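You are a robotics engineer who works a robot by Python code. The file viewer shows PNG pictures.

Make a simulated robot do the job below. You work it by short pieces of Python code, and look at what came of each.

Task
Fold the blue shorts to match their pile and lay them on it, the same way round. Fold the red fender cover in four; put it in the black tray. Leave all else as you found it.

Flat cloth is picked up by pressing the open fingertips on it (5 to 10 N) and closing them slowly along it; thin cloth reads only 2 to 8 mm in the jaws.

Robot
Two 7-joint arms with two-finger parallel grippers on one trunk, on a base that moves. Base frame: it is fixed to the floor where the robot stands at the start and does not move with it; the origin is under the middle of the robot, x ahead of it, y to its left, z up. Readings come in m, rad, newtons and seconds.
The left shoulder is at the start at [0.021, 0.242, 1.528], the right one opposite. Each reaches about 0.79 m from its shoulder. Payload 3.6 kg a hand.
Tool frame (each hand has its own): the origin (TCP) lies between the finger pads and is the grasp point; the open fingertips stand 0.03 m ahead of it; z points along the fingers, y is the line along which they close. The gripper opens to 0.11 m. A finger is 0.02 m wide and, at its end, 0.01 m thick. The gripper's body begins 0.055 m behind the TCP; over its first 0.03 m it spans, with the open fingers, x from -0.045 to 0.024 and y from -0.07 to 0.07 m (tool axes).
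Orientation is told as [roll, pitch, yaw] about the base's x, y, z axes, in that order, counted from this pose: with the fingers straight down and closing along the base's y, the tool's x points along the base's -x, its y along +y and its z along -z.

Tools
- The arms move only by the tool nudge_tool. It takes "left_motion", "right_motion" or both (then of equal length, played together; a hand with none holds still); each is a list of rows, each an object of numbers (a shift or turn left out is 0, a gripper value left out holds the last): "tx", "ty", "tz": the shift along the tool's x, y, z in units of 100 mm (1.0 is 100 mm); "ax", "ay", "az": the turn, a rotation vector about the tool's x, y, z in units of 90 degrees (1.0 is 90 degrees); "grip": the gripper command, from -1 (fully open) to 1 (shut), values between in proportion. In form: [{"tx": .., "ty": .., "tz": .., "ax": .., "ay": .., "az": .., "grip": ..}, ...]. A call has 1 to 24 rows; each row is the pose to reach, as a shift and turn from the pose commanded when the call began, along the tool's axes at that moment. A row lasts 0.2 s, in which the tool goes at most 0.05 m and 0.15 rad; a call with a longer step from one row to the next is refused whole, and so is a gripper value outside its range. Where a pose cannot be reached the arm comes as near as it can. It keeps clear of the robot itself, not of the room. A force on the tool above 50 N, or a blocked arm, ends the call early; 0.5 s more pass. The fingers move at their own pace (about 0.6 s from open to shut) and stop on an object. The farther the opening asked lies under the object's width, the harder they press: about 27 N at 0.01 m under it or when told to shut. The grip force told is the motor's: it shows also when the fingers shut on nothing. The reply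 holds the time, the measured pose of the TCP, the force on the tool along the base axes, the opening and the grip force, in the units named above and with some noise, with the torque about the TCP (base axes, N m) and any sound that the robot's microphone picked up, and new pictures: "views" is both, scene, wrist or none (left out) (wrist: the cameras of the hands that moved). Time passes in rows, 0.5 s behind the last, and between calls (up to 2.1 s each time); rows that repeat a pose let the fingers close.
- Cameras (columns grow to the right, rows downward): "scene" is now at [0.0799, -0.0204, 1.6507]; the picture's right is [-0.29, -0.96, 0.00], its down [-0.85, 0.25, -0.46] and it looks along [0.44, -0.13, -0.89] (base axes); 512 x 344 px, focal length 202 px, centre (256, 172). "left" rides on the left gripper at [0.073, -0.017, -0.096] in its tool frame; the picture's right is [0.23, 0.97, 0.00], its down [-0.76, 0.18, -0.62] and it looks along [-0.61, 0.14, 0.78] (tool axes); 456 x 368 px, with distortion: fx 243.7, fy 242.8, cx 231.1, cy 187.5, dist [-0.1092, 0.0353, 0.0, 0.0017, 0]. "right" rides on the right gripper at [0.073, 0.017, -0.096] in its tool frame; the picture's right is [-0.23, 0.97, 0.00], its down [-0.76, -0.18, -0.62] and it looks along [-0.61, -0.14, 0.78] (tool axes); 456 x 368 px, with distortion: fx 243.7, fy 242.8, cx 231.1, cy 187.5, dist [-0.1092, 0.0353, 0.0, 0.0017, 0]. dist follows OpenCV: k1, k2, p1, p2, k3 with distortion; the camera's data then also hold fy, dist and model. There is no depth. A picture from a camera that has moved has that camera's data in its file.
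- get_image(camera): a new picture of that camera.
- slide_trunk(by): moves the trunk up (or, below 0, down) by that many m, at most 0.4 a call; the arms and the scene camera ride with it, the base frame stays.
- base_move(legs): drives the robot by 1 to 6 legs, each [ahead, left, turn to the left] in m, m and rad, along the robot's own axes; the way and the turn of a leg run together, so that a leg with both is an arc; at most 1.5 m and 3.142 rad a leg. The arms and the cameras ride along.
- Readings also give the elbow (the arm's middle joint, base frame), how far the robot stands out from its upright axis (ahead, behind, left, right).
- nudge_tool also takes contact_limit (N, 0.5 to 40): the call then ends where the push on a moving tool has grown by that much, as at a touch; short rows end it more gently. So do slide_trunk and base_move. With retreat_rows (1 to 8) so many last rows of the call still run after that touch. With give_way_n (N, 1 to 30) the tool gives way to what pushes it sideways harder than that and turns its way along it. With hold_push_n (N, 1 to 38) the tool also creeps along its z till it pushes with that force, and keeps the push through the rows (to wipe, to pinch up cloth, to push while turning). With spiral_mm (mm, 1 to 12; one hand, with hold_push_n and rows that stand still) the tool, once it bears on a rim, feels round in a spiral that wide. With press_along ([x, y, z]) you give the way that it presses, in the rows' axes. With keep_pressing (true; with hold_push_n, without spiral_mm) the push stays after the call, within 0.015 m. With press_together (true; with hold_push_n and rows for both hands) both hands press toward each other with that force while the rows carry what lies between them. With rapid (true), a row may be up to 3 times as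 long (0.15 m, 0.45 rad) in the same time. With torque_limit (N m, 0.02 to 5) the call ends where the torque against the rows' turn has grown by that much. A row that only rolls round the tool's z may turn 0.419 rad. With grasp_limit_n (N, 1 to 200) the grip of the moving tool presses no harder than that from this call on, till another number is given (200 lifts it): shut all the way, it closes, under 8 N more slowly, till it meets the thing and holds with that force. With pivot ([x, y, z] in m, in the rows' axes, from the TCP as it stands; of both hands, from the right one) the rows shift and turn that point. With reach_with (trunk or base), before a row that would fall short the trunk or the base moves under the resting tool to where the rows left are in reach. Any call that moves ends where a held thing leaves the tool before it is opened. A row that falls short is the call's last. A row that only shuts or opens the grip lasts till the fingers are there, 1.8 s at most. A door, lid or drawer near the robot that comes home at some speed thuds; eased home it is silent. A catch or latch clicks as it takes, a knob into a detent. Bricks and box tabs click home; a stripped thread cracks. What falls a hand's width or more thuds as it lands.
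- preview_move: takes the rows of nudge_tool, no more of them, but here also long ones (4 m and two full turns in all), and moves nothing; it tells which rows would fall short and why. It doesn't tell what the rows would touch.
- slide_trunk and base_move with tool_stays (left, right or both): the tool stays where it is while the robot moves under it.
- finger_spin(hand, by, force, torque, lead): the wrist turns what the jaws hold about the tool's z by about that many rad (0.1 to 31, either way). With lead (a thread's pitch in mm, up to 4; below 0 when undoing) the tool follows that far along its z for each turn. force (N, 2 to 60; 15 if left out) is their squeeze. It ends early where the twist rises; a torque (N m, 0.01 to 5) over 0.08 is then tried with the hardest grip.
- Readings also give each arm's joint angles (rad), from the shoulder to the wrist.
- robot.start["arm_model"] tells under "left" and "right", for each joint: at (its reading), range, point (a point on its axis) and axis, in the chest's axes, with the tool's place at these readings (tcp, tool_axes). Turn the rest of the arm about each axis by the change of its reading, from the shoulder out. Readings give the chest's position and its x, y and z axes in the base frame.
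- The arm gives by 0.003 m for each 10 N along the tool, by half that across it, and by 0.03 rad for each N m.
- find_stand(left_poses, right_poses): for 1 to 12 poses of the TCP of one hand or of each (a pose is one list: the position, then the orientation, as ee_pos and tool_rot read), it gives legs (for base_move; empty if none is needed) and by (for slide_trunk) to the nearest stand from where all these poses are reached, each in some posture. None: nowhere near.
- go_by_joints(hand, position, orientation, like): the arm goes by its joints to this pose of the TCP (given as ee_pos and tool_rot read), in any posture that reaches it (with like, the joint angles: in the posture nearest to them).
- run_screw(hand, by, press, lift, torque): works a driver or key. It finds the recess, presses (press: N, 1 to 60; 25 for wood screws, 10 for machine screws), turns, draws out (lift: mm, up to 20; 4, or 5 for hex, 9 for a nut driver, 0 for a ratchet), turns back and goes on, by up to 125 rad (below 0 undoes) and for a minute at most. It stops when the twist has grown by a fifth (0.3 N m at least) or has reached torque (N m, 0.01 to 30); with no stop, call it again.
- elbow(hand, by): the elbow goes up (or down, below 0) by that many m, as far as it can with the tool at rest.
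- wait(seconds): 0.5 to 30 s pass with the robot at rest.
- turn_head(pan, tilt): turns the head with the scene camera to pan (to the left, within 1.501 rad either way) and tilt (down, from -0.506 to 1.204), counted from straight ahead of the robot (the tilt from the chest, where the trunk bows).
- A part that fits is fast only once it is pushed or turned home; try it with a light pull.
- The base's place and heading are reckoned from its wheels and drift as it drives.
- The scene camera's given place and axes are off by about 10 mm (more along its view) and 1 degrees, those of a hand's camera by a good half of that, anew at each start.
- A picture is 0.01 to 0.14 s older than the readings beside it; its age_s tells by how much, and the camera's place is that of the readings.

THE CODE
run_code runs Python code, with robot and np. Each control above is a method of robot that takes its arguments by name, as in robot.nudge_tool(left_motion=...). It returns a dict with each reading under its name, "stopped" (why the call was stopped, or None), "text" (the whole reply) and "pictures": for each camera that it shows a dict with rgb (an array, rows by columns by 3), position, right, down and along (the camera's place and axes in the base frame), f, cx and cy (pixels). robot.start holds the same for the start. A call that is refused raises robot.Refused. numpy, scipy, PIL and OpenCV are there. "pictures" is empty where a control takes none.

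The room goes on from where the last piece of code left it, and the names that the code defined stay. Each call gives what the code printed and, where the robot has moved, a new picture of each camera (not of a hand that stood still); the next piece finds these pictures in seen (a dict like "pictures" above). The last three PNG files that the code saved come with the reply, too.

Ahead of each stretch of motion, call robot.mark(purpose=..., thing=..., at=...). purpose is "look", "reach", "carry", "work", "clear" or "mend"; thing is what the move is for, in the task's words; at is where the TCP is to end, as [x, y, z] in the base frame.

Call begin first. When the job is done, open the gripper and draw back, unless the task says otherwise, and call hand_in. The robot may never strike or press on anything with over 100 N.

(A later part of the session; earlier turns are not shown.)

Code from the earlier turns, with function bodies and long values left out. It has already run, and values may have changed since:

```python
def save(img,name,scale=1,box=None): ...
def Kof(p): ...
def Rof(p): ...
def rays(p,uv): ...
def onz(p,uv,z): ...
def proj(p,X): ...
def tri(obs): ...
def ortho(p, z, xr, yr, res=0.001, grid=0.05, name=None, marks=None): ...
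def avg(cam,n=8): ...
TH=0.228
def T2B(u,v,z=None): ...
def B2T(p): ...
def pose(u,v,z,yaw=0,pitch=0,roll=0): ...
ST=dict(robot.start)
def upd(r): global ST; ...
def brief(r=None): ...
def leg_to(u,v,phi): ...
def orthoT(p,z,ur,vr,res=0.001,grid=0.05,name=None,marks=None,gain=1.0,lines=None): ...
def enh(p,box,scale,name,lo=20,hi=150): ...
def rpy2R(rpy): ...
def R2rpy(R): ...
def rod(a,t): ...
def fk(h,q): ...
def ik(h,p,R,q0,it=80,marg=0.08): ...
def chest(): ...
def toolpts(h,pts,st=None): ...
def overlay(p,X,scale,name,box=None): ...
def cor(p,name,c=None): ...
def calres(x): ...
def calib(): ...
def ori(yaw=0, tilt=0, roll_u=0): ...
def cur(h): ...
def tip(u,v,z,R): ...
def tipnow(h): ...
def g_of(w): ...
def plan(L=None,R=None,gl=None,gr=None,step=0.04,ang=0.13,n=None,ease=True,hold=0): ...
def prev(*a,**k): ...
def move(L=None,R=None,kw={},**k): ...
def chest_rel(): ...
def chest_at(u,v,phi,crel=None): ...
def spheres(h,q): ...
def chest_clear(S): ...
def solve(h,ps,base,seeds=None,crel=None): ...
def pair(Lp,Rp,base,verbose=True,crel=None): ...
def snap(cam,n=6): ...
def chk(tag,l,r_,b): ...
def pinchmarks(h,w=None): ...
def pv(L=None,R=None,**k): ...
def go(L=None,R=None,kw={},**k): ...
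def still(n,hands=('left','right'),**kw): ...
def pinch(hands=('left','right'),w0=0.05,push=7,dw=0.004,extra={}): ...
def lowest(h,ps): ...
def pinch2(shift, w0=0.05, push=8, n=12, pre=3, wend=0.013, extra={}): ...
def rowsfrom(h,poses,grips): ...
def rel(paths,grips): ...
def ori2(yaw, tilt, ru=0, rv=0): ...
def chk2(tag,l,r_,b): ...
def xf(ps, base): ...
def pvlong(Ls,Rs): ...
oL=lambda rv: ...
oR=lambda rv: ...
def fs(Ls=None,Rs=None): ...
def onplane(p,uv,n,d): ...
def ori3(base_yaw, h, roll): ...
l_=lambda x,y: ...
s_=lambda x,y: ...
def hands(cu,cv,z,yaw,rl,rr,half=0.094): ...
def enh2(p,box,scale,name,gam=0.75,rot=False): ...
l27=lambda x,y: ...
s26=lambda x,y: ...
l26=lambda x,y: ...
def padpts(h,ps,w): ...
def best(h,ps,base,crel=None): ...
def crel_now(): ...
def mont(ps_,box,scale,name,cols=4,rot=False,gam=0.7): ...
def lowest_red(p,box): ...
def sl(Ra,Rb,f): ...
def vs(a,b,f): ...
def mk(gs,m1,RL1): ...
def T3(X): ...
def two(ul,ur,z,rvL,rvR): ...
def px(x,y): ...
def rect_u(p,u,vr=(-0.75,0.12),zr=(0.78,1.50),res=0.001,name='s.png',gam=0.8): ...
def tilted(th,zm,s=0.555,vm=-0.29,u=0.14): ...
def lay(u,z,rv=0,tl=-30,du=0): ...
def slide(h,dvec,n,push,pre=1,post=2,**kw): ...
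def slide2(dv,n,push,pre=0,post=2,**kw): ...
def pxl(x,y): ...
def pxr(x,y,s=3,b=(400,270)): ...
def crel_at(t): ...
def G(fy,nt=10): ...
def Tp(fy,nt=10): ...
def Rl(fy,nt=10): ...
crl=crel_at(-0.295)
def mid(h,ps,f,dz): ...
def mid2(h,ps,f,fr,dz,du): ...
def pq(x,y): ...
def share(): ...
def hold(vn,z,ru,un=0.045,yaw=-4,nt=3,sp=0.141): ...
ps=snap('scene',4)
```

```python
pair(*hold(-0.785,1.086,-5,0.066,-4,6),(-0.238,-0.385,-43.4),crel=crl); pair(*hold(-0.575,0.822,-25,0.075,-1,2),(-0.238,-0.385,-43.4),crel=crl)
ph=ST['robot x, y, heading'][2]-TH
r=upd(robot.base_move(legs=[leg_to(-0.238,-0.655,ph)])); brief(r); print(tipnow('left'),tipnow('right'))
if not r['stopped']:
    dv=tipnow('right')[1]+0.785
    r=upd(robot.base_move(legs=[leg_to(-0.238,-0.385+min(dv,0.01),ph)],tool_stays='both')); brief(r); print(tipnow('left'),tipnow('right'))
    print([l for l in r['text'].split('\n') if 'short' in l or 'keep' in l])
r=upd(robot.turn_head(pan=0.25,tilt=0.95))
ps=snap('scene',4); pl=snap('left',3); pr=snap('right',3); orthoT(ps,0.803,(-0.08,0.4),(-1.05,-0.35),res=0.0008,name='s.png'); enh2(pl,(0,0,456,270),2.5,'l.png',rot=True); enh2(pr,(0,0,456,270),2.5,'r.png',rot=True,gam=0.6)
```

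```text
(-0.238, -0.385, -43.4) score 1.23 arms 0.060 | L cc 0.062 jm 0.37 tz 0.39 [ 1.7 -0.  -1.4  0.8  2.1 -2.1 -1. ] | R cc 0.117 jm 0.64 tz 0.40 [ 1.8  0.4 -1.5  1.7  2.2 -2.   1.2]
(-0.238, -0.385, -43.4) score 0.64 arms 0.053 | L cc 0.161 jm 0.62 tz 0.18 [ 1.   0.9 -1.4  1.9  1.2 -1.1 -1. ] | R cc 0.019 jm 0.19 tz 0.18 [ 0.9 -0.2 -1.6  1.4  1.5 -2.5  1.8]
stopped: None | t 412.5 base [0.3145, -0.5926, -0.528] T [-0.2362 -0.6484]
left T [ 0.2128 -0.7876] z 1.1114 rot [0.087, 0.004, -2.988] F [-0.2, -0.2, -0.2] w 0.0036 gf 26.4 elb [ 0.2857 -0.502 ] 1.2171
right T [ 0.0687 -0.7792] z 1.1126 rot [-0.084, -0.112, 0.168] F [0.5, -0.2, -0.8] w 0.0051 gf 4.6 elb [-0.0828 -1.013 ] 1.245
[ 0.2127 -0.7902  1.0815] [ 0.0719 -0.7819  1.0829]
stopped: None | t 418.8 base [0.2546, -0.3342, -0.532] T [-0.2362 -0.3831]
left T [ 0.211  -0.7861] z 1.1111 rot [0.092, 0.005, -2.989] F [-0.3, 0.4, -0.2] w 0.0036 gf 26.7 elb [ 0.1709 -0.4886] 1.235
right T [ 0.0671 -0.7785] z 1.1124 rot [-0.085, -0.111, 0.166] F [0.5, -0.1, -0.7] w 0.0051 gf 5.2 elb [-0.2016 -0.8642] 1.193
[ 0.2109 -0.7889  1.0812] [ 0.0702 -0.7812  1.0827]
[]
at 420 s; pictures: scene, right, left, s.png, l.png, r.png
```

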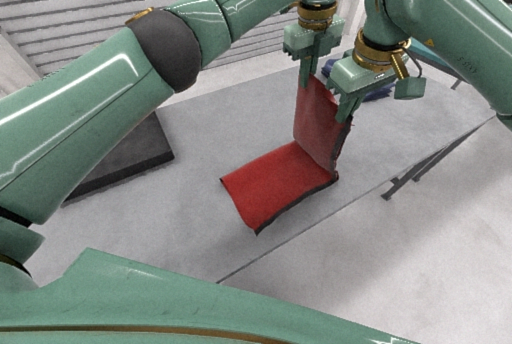

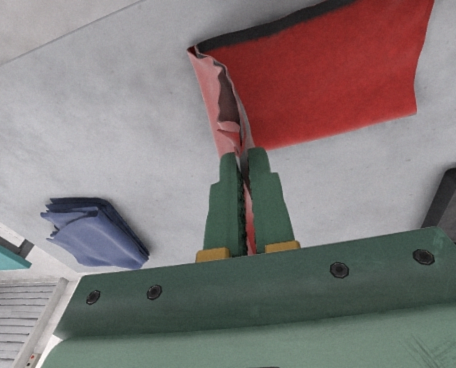

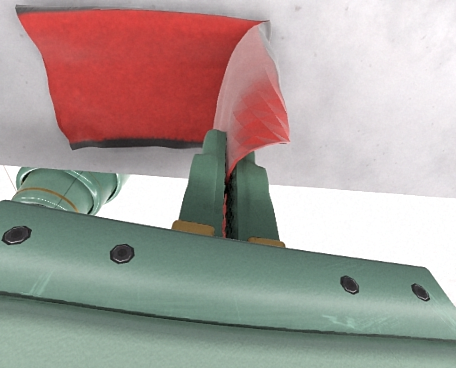

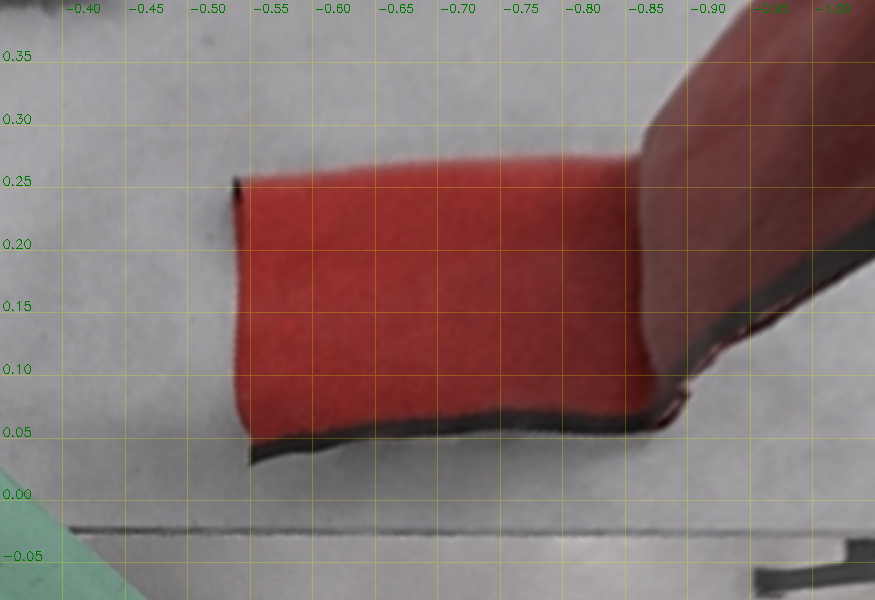

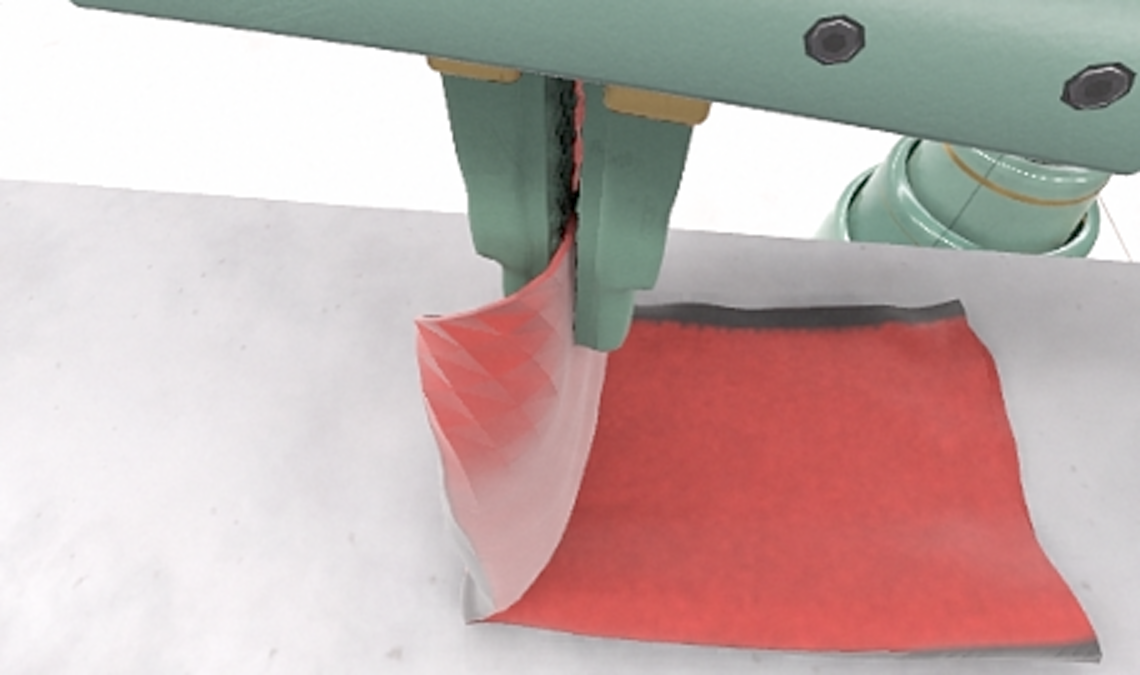

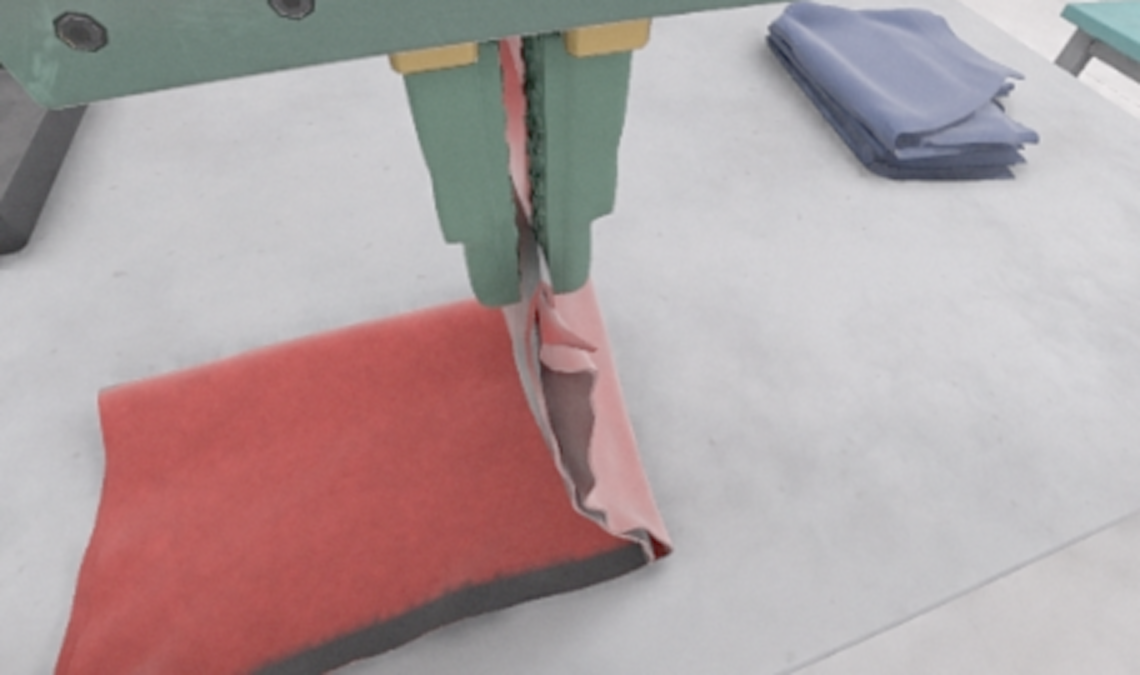

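```python
def pq(x,y): return (456-x/2.5-0.5,270-y/2.5-0.5)
print('L cam: A, edge, far corner, bend far',np.round(B2T(onz(pl,[pq(960,300),pq(995,365),pq(1025,500),pq(1102,658),pq(468,622)],0.803)),4).tolist())
print('R cam: far corner, edge, bend near',np.round(B2T(onz(pr,[pq(99,392),pq(100,500),pq(57,670),pq(655,562),pq(672,550)],0.803)),4).tolist())
X,e=tri([(pl,pq(417,320)),(ps,(310,76))]); print(T3(X),e)
```

```text
L cam: A, edge, far corner, bend far [[0.0187, -0.5444], [0.0699, -0.5323], [0.1591, -0.537], [0.2345, -0.5219], [0.2636, -0.8582]]
R cam: far corner, edge, bend near [[0.2548, -0.5234], [0.1743, -0.5392], [0.0861, -0.5364], [0.0518, -0.8611], [0.0551, -0.8737]]
[ 0.2254 -0.8149  1.0953] [array([-0.4, -0.4]), array([ 0.1, -0.1])]
at 420 s; pictures: none, as the robot has not moved
```

```python
W=[hold(-0.72,1.04,-12,0.07,-2.5,5),hold(-0.655,0.975,-18,0.07,-1,4),hold(-0.605,0.895,-23,0.07,1,2),hold(-0.579,0.823,-26,0.07,2.5,2)]
L=[w[0] for w in W];Rr=[w[1] for w in W]
t=pv(L,Rr,step=0.025); print(t)
if 'every row' in t:
    r=go(L,Rr,step=0.025); print(tipnow('left'),tipnow('right'))
    ps=snap('scene',4); pl=snap('left',3); pr=snap('right',3); orthoT(ps,0.806,(-0.08,0.4),(-1.05,-0.35),res=0.0008,name='s.png'); enh2(pl,(0,0,456,270),2.5,'l.png',rot=True); enh2(pr,(0,0,456,270),2.5,'r.png',rot=True,gam=0.6)
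```

```text
every row is in reach
stopped: None | t 423.8 base [0.2546, -0.3342, -0.532] T [-0.2362 -0.3831]
left T [ 0.2114 -0.559 ] z 0.8487 rot [0.456, -0.019, -2.876] F [0.9, 0.3, 1.7] w 0.0036 gf 26.6 elb [ 0.2192 -0.1877] 1.051
right T [ 0.0691 -0.5657] z 0.8499 rot [-0.452, -0.012, 0.286] F [0.5, -0.5, -0.9] w 0.0051 gf 4.7 elb [-0.1183 -0.7048] 1.0669
["left joints allow a turn about the tool's z of: [2.094, -4.538]", "right joints allow a turn about the tool's z of: [1.222, -4.712]"]
[ 0.2114 -0.5722  0.8218] [ 0.0702 -0.5788  0.8229]
at 424 s; pictures: scene, right, left, s.png, l.png, r.png
```

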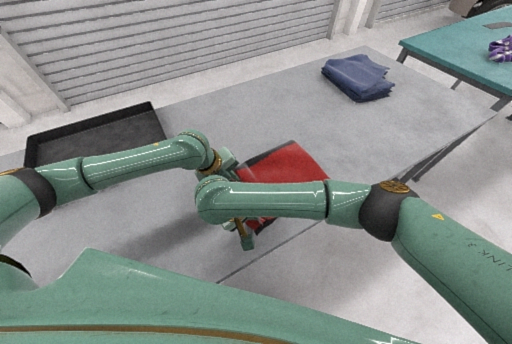

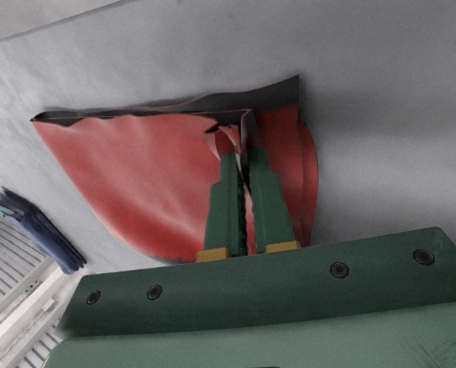

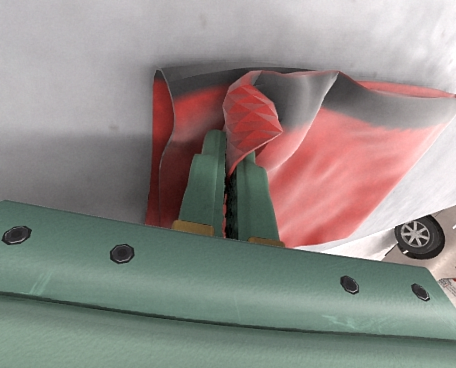

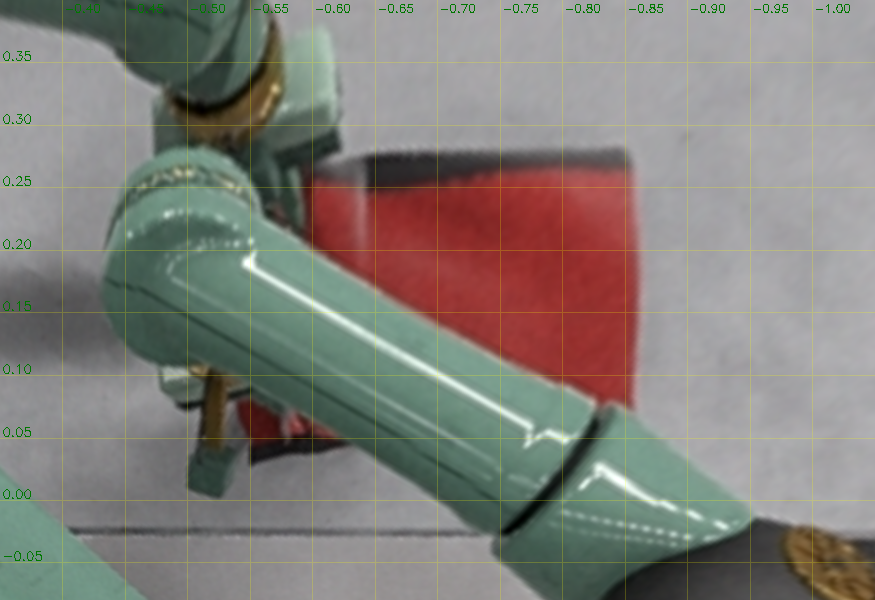

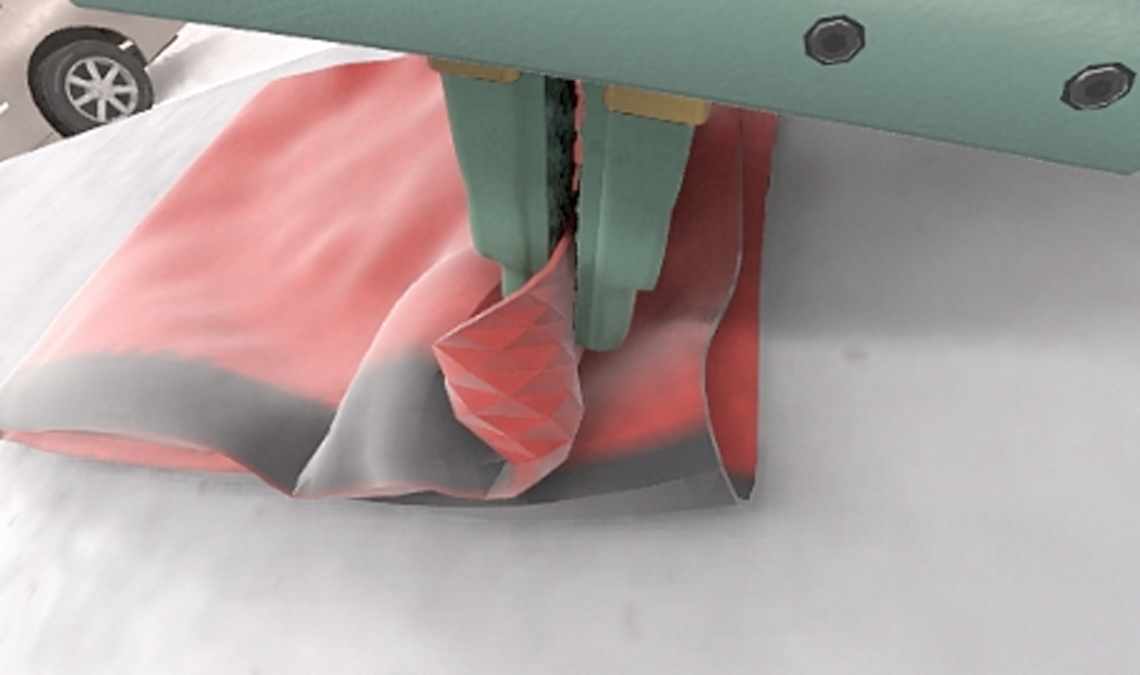

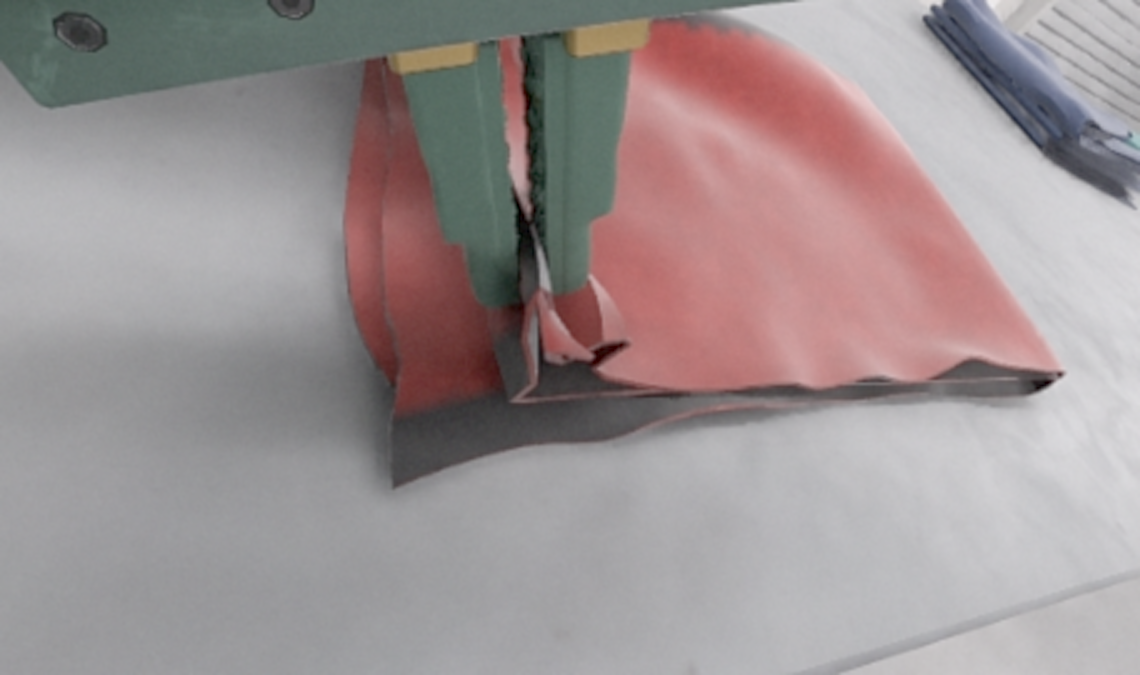

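```python
robot.mark(purpose='clear',thing='red fender cover',at=[float(x) for x in T2B(0.07,-0.50,0.89)])
seq=[(0.006,0.823,-26,0.0),(0.007,0.823,-26,0.017),(0.014,0.822,-23,0.018),(0.027,0.821,-18,0.018),(0.042,0.82,-13,0.018),(0.057,0.82,-8,0.018),(0.07,0.828,-4,0.02),(0.078,0.85,-2,0.025),(0.08,0.87,0,0.03)]
W=[hold(-0.579+a,z,ru,0.069,2.5,2) for a,z,ru,w in seq]
r=rel({'left':[w[0] for w in W],'right':[w[1] for w in W]},[s_[3] for s_ in seq])
ps=snap('scene',4); pl=snap('left',3); pr=snap('right',3); orthoT(ps,0.806,(-0.08,0.4),(-1.05,-0.35),res=0.0008,name='s.png'); enh2(pl,(0,0,456,270),2.5,'l.png',rot=True); enh2(pr,(0,0,456,270),2.5,'r.png',rot=True,gam=0.6)
```

```text
stopped: None | t 426.1 base [0.2546, -0.3342, -0.532] T [-0.2362 -0.3831]
left T [ 0.2097 -0.4933] z 0.8998 rot [0.002, 0.0, -2.868] F [-0.2, 0.4, -0.2] w 0.0297 gf 0.0 elb [ 0.2517 -0.2067] 1.1
right T [ 0.067  -0.4995] z 0.8998 rot [-0.005, -0.038, 0.265] F [0.1, -0.2, -0.1] w 0.0303 gf 0.1 elb [-0.1284 -0.717 ] 1.0609
at 426 s; pictures: scene, right, left, s.png, l.png, r.png
```

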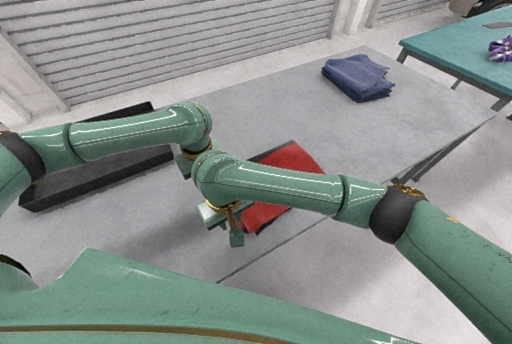

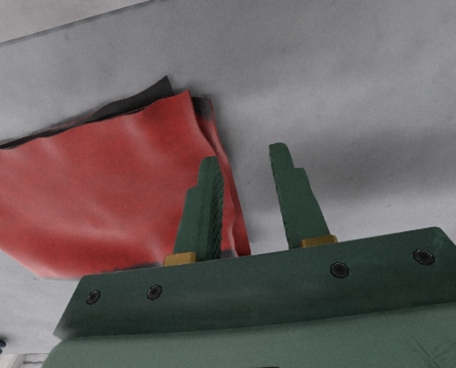

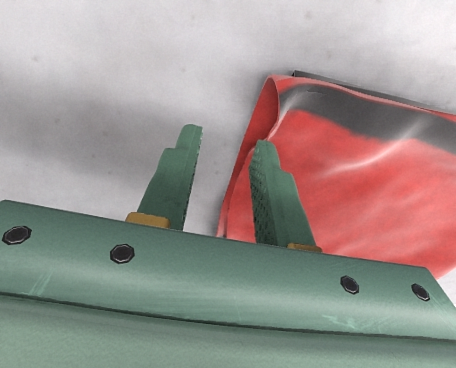

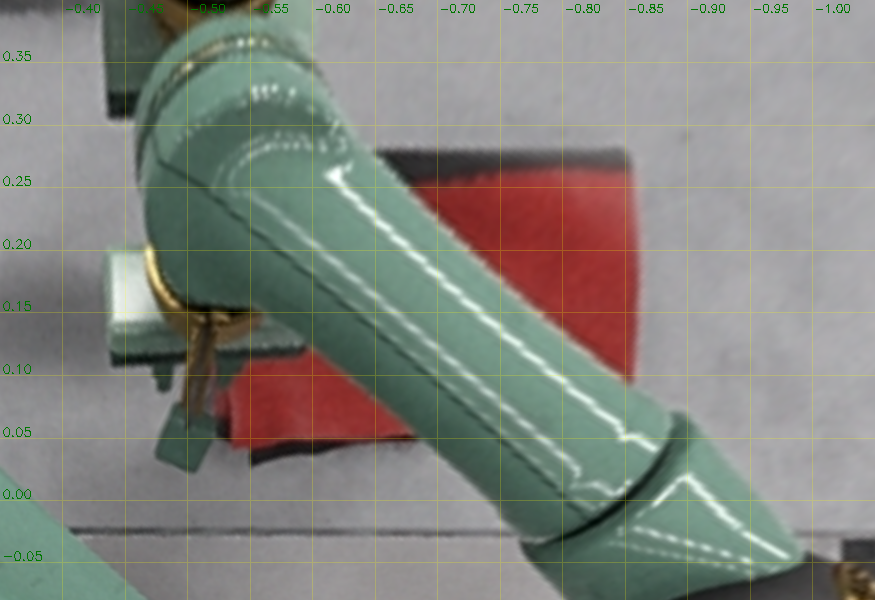

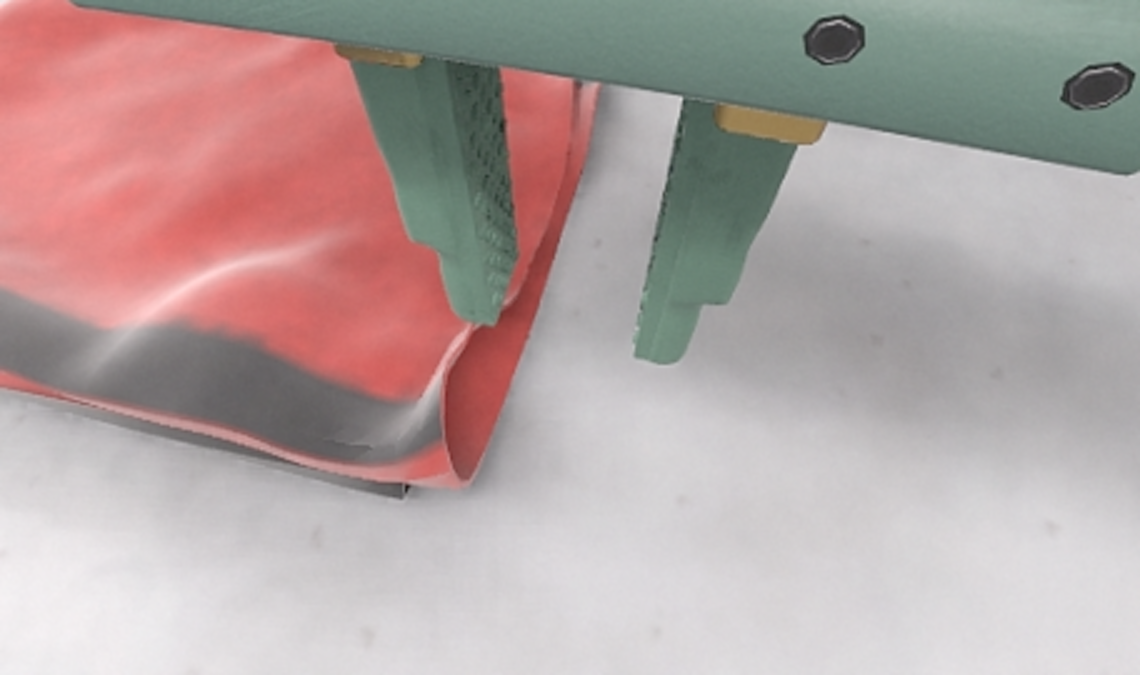

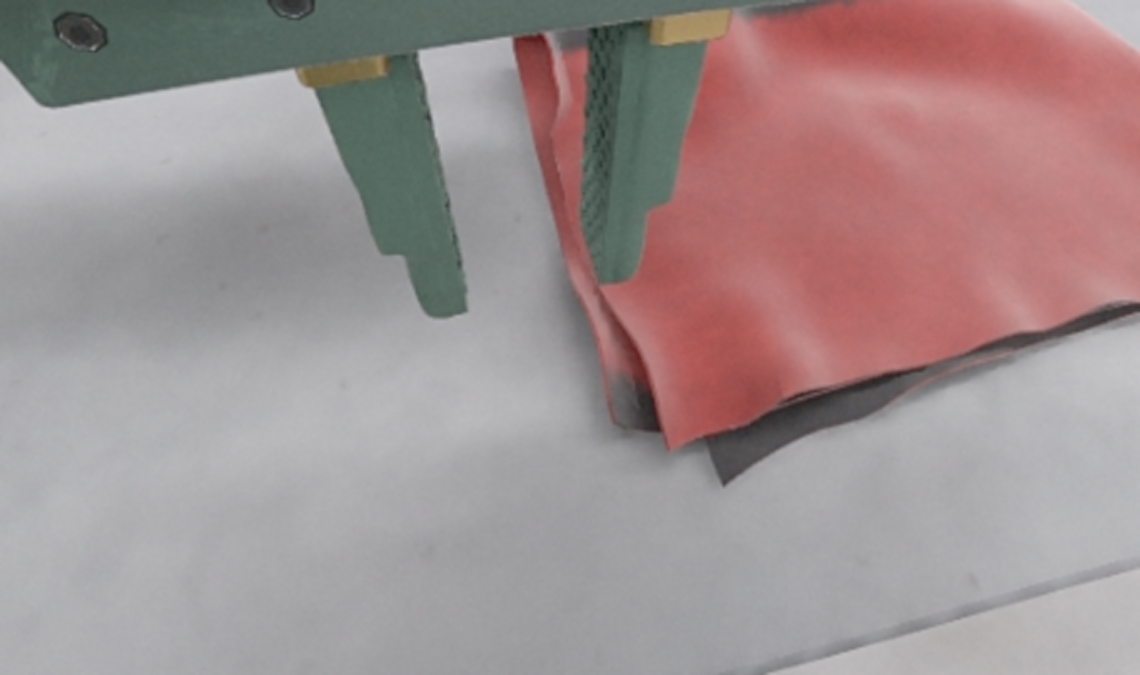

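```python
def one(h,ps,b,c=None):
    s=solve(h,ps,b,crel=c or crl)
    if not s: return None
    o=s[0]; return round(float(min(o['cc']/0.03,o['jm']/0.3,o['tz']/0.06)),2)
for b in [(-0.20,-0.48,-43),(-0.20,-0.52,-43),(-0.20,-0.56,-43),(-0.19,-0.45,-43),(-0.19,-0.40,-43),(-0.19,-0.35,-43),(-0.19,-0.38,-50)]:
    print(b,'pick',one('left',tip(0.165,-0.843,0.803,ori(-180,0,6)),b),'lift',one('left',tip(0.17,-0.68,1.15,ori(-180,0,0)),b),
      'start',[one('left',tip(0.575,-0.40,1.18,ori(-180,-t_,0)),b) for t_ in (0,10)],
      'end',[one('left',tip(0.575,-0.088,0.82,ori(-180,-t_,-18)),b) for t_ in (0,10,20)])
```

```text
(-0.2, -0.48, -43) pick 0.85 lift 0.72 start [0.79, 1.44] end [None, None, None]
(-0.2, -0.52, -43) pick 1.48 lift 0.61 start [0.64, 1.4] end [None, None, None]
(-0.2, -0.56, -43) pick 1.96 lift 0.46 start [0.53, 1.37] end [None, None, None]
(-0.19, -0.45, -43) pick None lift 0.8 start [0.72, 1.42] end [None, None, None]
(-0.19, -0.4, -43) pick None lift 0.92 start [1.02, 1.51] end [None, None, None]
(-0.19, -0.35, -43) pick None lift 1.07 start [None, 1.66] end [None, 0.27, 0.27]
(-0.19, -0.38, -50) pick None lift 0.89 start [0.63, 1.31] end [None, None, 2.71]
at 426 s; pictures: none, as the robot has not moved
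```

```python
for ph in (-43,-50,-58):
  for vb in (-0.36,-0.31,-0.26):
    b=(-0.185,vb,ph)
    print(b,'start',[one('left',tip(0.575,-0.40,1.18,ori(-180,-t_,ru)),b) for t_,ru in ((0,0),(10,0),(10,-15))],'mid',one('left',tip(0.575,-0.24,0.96,ori(-180,-10,-12)),b),
      'end',[one('left',tip(0.575,-0.088,0.82,ori(-180,-t_,-18)),b) for t_ in (0,8,15)],'sweep',one('left',tip(0.575,-0.05,0.82,ori(-180,-8,-5)),b))
```

```text
(-0.185, -0.36, -43) start [0.68, 1.58, 2.26] mid 3.21 end [None, 0.27, 0.27] sweep 0.63
(-0.185, -0.31, -43) start [None, 1.79, 2.43] mid 3.54 end [None, 0.77, 0.74] sweep 1.29
(-0.185, -0.26, -43) start [None, None, 2.35] mid 3.62 end [0.95, 1.3, 1.39] sweep 1.82
(-0.185, -0.36, -50) start [0.68, 1.33, 2.13] mid 2.63 end [None, 0.27, None] sweep 0.27
(-0.185, -0.31, -50) start [1.02, 1.45, 2.28] mid 3.12 end [0.27, 0.27, 0.27] sweep 0.78
(-0.185, -0.26, -50) start [None, 1.67, 2.46] mid 3.56 end [0.91, 0.76, 0.51] sweep 1.53
(-0.185, -0.36, -58) start [0.29, 1.04, 2.0] mid 2.4 end [None, 1.54, 2.55] sweep 1.5
(-0.185, -0.31, -58) start [0.51, 1.17, 2.14] mid 2.68 end [None, 1.46, 2.98] sweep 0.27
(-0.185, -0.26, -58) start [0.82, 1.31, 2.3] mid 2.87 end [None, 0.27, 1.81] sweep 0.57
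at 426 s; pictures: none, as the robot has not moved
```

```python
ph=ST['robot x, y, heading'][2]-TH; S2=(-0.21,-0.53,np.degrees(ph))
pL=xf(tip(0.165,-0.842,0.875,ori(-180,-6,5)),S2)
pR=tip(-0.21,-0.84,0.92,ori(15,5,0))
L=[mid('left',pL,0.45,0.015),pL]; Rr=[mid2('right',pR,0.5,0.5,0.015,0.04),pR]
t=pv(L,Rr); print(t)
if 'every row' in t:
    robot.mark(purpose='reach',thing='red fender cover',at=[float(x) for x in T2B(0.165,-0.842,0.835)])
    r=go(L,Rr,gl=0.055,gr=0.05)
    if r and not r['stopped']:
        r=upd(robot.base_move(legs=[leg_to(S2[0],S2[1],ph)])); brief(r); print(tipnow('left'))
        ps=snap('scene',5); pl=snap('left',4); orthoT(ps,0.806,(-0.08,0.4),(-1.05,-0.35),res=0.0008,name='s.png'); enh2(pl,(0,0,456,270),2.5,'l.png',rot=True)
```

```text
every row is in reach
stopped: None | t 429.1 base [0.2546, -0.3342, -0.532] T [-0.2362 -0.3831]
left T [ 0.1348 -0.6981] z 0.9035 rot [-0.094, 0.103, -2.929] F [-0.2, 0.6, -0.6] w 0.0549 gf 0.1 elb [ 0.1845 -0.4344] 1.0982
right T [-0.2105 -0.8421] z 0.9496 rot [0.003, -0.087, 0.494] F [0.7, -0.2, -0.1] w 0.0504 gf 0.0 elb [-0.5139 -0.8656] 1.169
["left joints allow a turn about the tool's z of: [2.443, -3.665]", "right joints allow a turn about the tool's z of: [2.618, -3.316]"]
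stopped: None | t 431.1 base [0.3128, -0.4715, -0.536] T [-0.2105 -0.53  ]
left T [ 0.1593 -0.8467] z 0.9037 rot [-0.093, 0.103, -2.93] F [0.3, 0.6, -0.6] w 0.0549 gf 0.1 elb [ 0.2097 -0.5829] 1.0981
right T [-0.1871 -0.9894] z 0.9505 rot [0.004, -0.085, 0.49] F [0.1, -0.3, -0.2] w 0.0504 gf 0.1 elb [-0.4906 -1.0118] 1.1692
[ 0.1624 -0.8439  0.874 ]
at 431 s; pictures: scene, right, left, s.png, l.png
```

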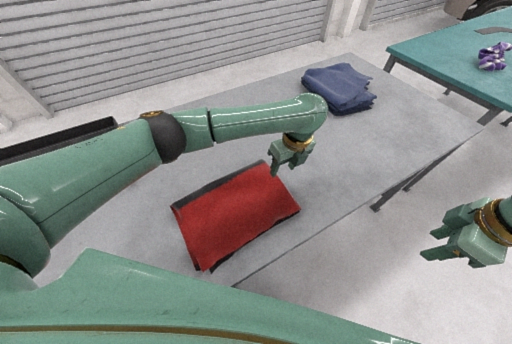

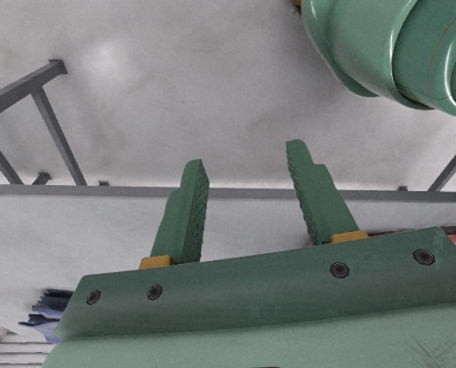

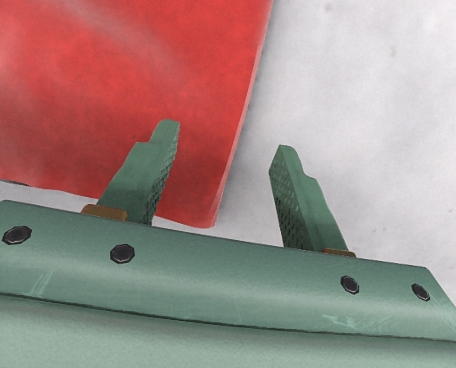

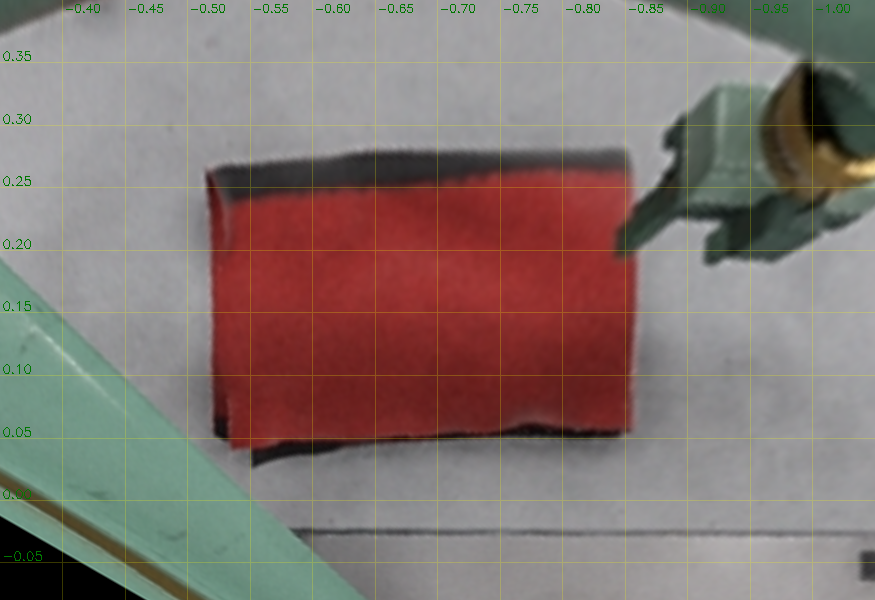

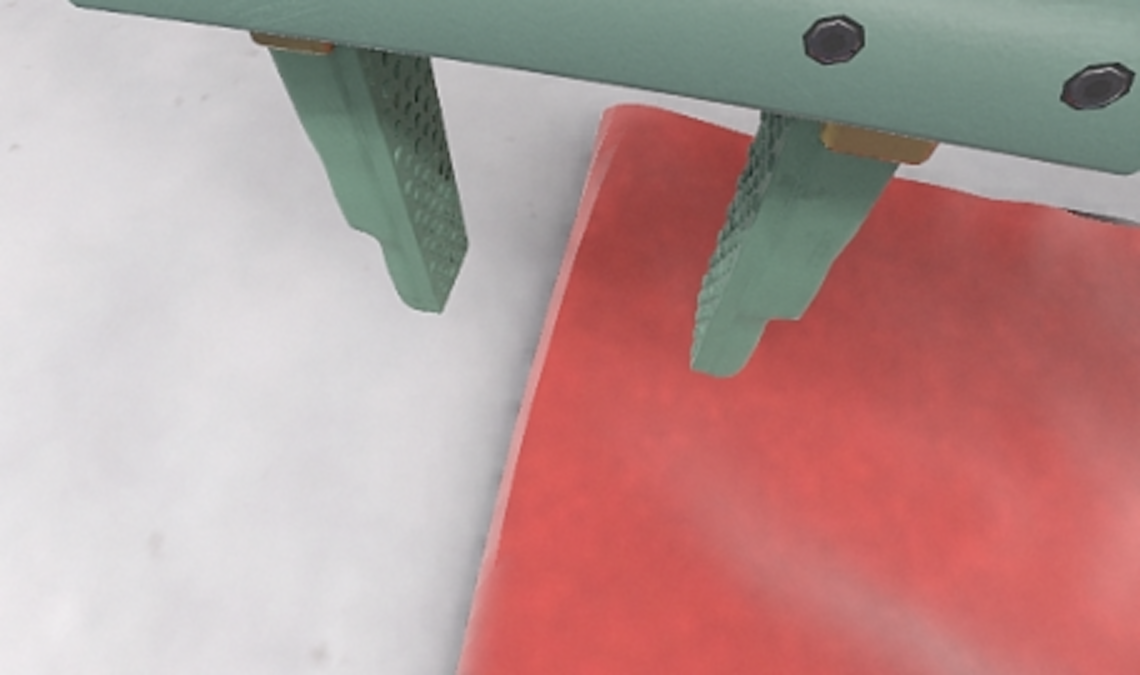

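```python
import inspect
brief()
```

```text
stopped: None | t 431.1 base [0.3128, -0.4715, -0.536] T [-0.2105 -0.53  ]
left T [ 0.1593 -0.8467] z 0.9037 rot [-0.093, 0.103, -2.93] F [0.3, 0.6, -0.6] w 0.0549 gf 0.1 elb [ 0.2097 -0.5829] 1.0981
right T [-0.1871 -0.9894] z 0.9505 rot [0.004, -0.085, 0.49] F [0.1, -0.3, -0.2] w 0.0504 gf 0.1 elb [-0.4906 -1.0118] 1.1692
at 431 s; pictures: none, as the robot has not moved
```

```python
pl=snap('left',6); ps=snap('scene',6)
enh2(pl,(0,0,456,368),2,'a.png',0.75,False)
orthoT(pl,0.803,(0.0,0.33),(-0.97,-0.70),res=0.0004,grid=0.02,name='b.png',gain=1.3)
enh2(ps,(0,0,512,344),2,'c.png',0.8)
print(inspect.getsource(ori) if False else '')
print(np.round(tipnow('left'),4))
```

```text
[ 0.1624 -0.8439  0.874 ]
at 431 s; pictures: a.png, b.png, c.png
```

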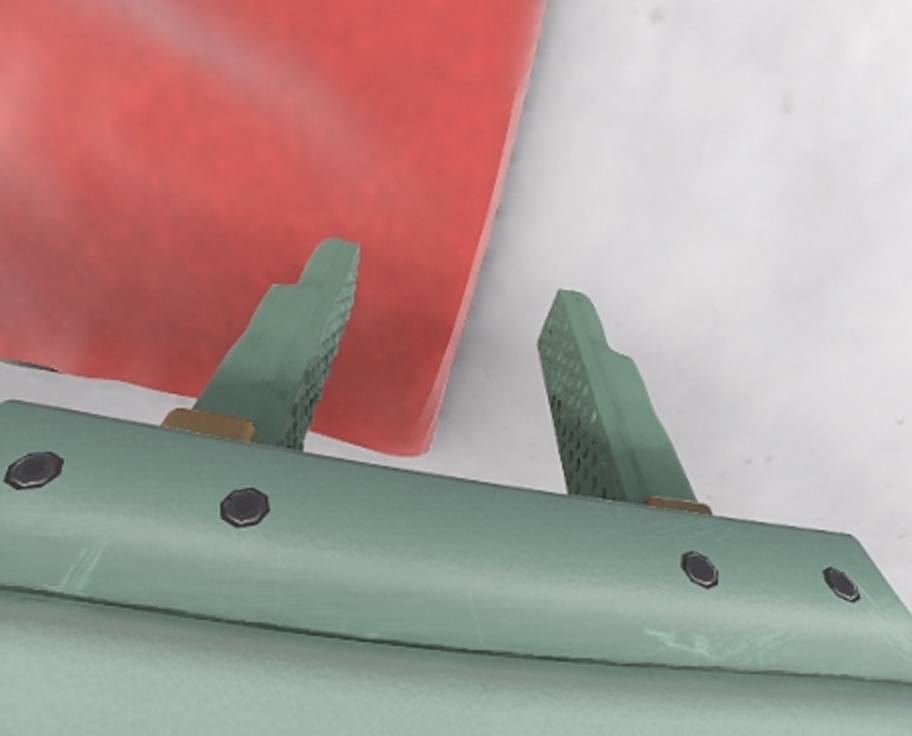

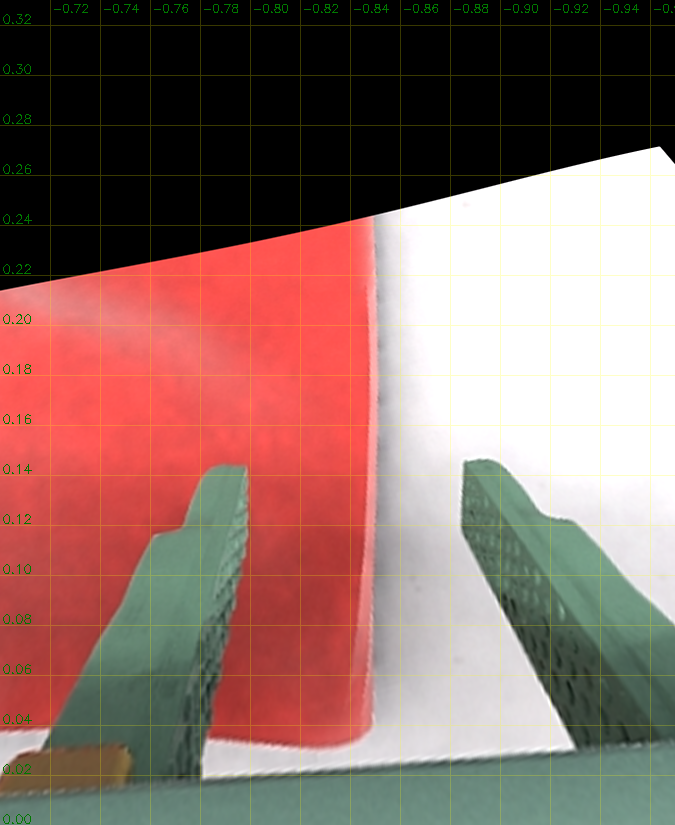

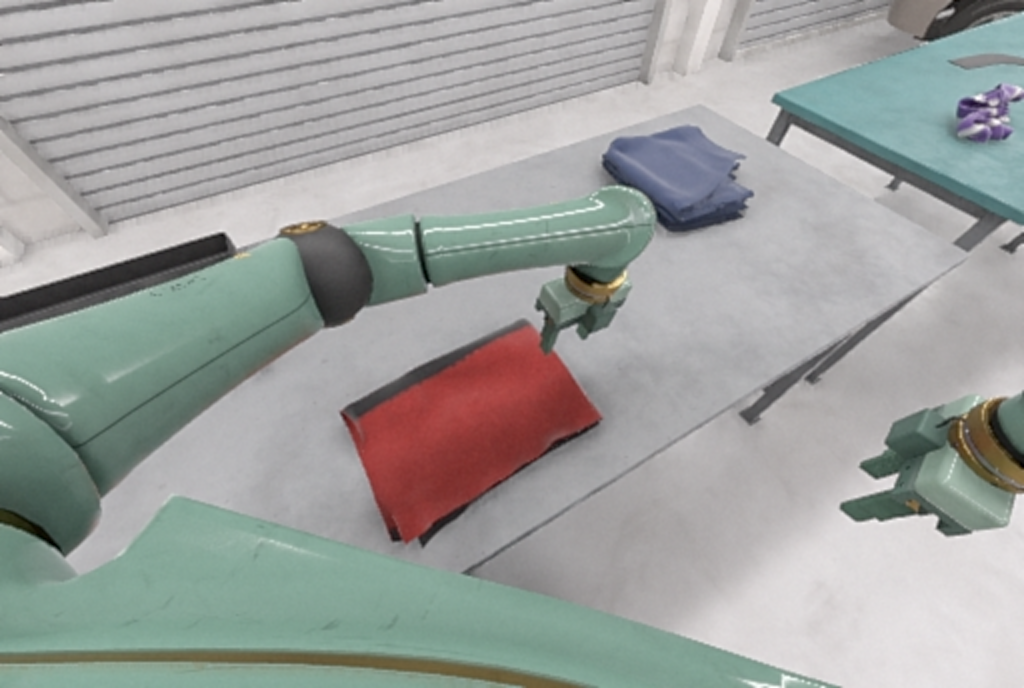

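```python
enh2(ps,(150,140,320,290),6,'a.png',0.7)
orthoT(ps,0.805,(-0.05,0.35),(-0.95,-0.42),res=0.0006,grid=0.05,name='b.png',gain=1.2)
print(ps['position'],B2T(ps['position']))
```

```text
[ 0.4374 -0.5224  1.3664] [-0.1006 -0.6077]
at 431 s; pictures: a.png, b.png
```

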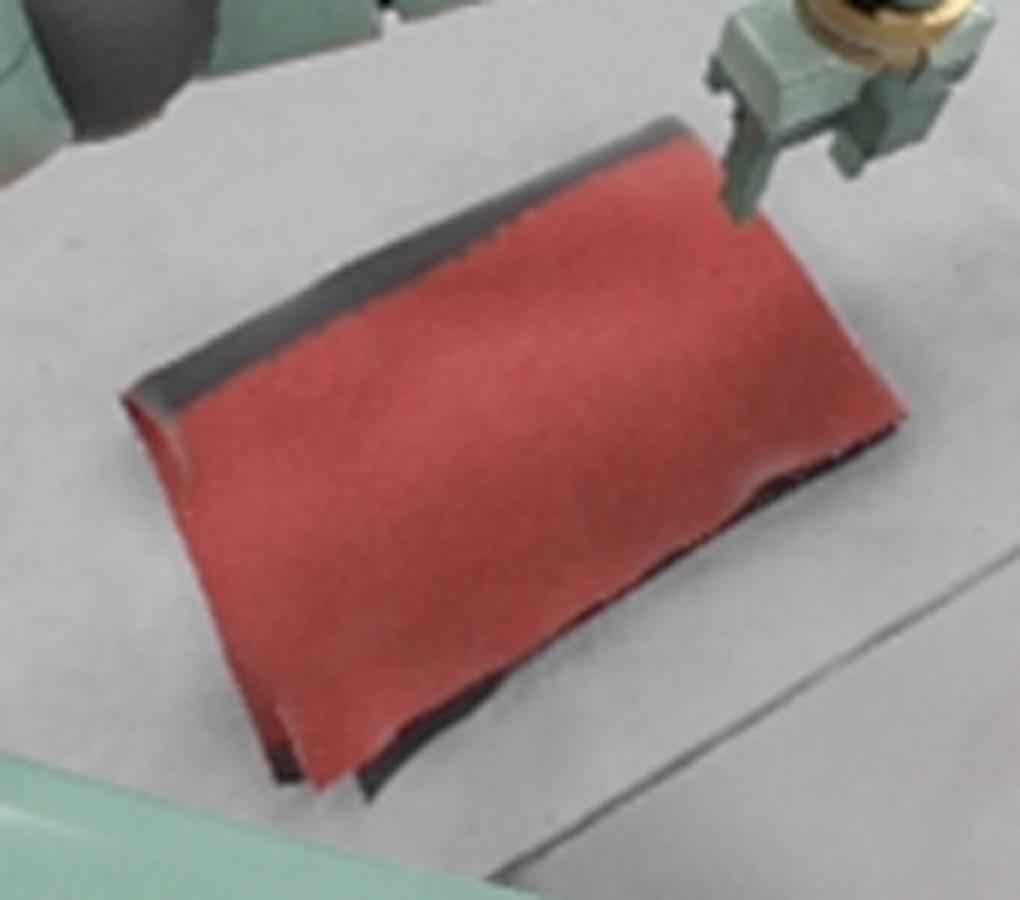

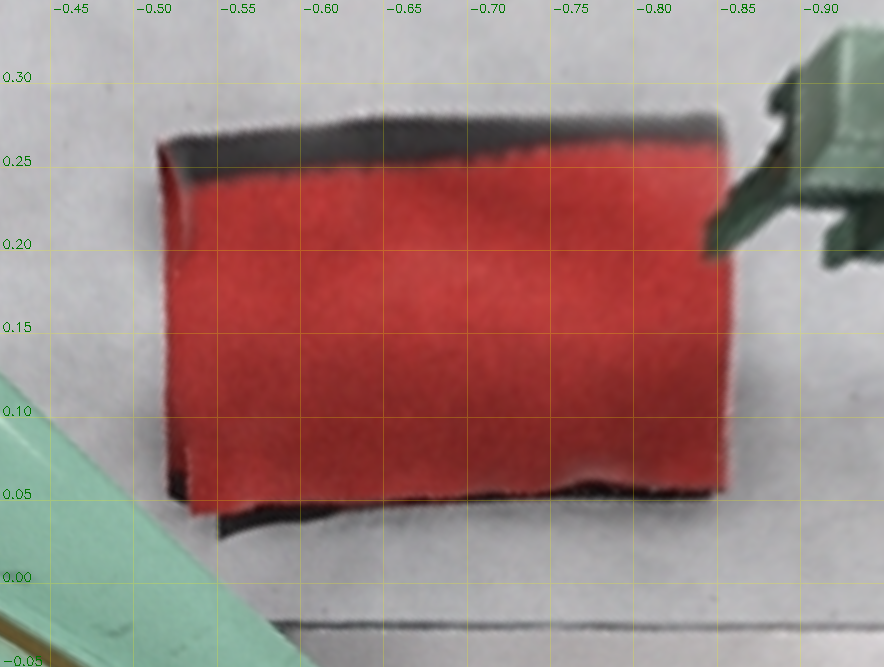

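```python
b=(-0.2105,-0.53,ph if abs(ph)>3.2 else np.degrees(ph))
print(b)
for tl in (0,-3,-6):
    print(tl,[one('left',tip(0.162,v,z,ori(-180,tl,ru)),b) for v,z,ru in((-0.8265,0.801,4),(-0.806,0.802,10),(-0.79,0.86,10),(-0.74,1.0,6),(-0.68,1.15,0),(-0.66,1.19,0))])
for tl in (0,-3,-6):
    print(tl,pv(L=[tip(0.162,-0.8265,0.801,ori(-180,tl,4))])[:200])
print(ST['left_joint_angles'] if 'left_joint_angles' in ST else list(ST.keys()))
```

```text
(-0.2105, -0.53, np.float64(-43.54479242994257))
0 [1.95, 1.93, 2.24, 1.97, 0.56, 0.27]
-3 [1.92, 1.89, 2.2, 2.03, 0.62, 0.27]
-6 [1.89, 1.85, 2.15, 1.97, 0.67, 0.27]
0 every row is in reach
-3 every row is in reach
-6 every row is in reach
['stopped', 'text', 'clock', 'left_ee_pos', 'left_tool_rot', 'left_ft_force', 'left_moment', 'left_gripper_width', 'left_gripper_force', 'left_joint angles', 'left_elbow', 'right_ee_pos', 'right_tool_rot', 'right_ft_force', 'right_moment', 'right_gripper_width', 'right_gripper_force', 'right_joint angles', 'right_elbow', 'trunk travel left (down, up)', 'robot x, y, heading', 'stands out', 'chest position', 'chest axes', 'head pan, tilt', 'pictures', 'arm_model', "left joints allow a turn about the tool's z of", "right joints allow a turn about the tool's z of", 'left hand out of reach, approached as far as the arm can', 'stopped in row 2 (left hand)', 'left_mean force', 'right_mean force', 'stopped in row 8 (left hand)', 'stopped in row 7 (left hand)', 'stopped in row 4 (right hand)', 'left_still pressing with', 'right_still pressing with', 'right hand out of reach, approached as far as the arm can', 'stopped in row 4 (left hand)', 'stopped in row 5 (left hand)', 'stopped in row 5 (right hand)']
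at 431 s; pictures: scene
```

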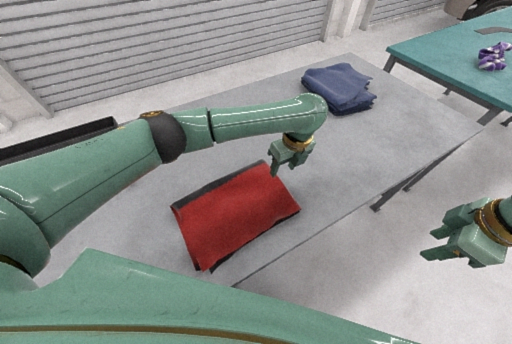

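```python
Rg=ori(-180,0,3.5)
robot.mark(purpose='reach',thing='red fender cover',at=[float(x) for x in tip(0.162,-0.827,0.801,Rg)[0]])
r=go(L=[tip(0.162,-0.829,0.845,Rg),tip(0.162,-0.827,0.818,Rg)],step=0.025)
F00={h:np.array(ST[h+'_ft_force']) for h in('left','right')}; M0={h:np.array(ST[h+'_moment']) for h in('left','right')}
print(F00,M0)
pl=snap('left',4)
orthoT(pl,0.805,(0.06,0.24),(-0.92,-0.74),res=0.0003,grid=0.02,name='b.png',gain=1.1)
print(np.round(tipnow('left'),4))
```

```text
stopped: None | t 432.5 base [0.3128, -0.4715, -0.536] T [-0.2105 -0.53  ]
left T [ 0.1618 -0.8295] z 0.8482 rot [-0.063, 0.003, -2.917] F [-0.2, 0.4, -0.5] w 0.0549 gf 0.1 elb [ 0.2074 -0.5566] 1.063
right T [-0.187  -0.9898] z 0.9502 rot [0.004, -0.085, 0.49] F [0.2, -0.4, 0.0] w 0.0504 gf 0.0 elb [-0.4906 -1.0118] 1.1692
["left joints allow a turn about the tool's z of: [2.269, -3.665]"]
{'left': array([-0.2,  0.4, -0.5]), 'right': array([ 0.2, -0.4,  0. ])} {'left': array([-0.05, -0.02,  0.01]), 'right': array([0.04, 0.05, 0.01])}
[ 0.1619 -0.8276  0.8183]
at 432 s; pictures: scene, left, b.png
```

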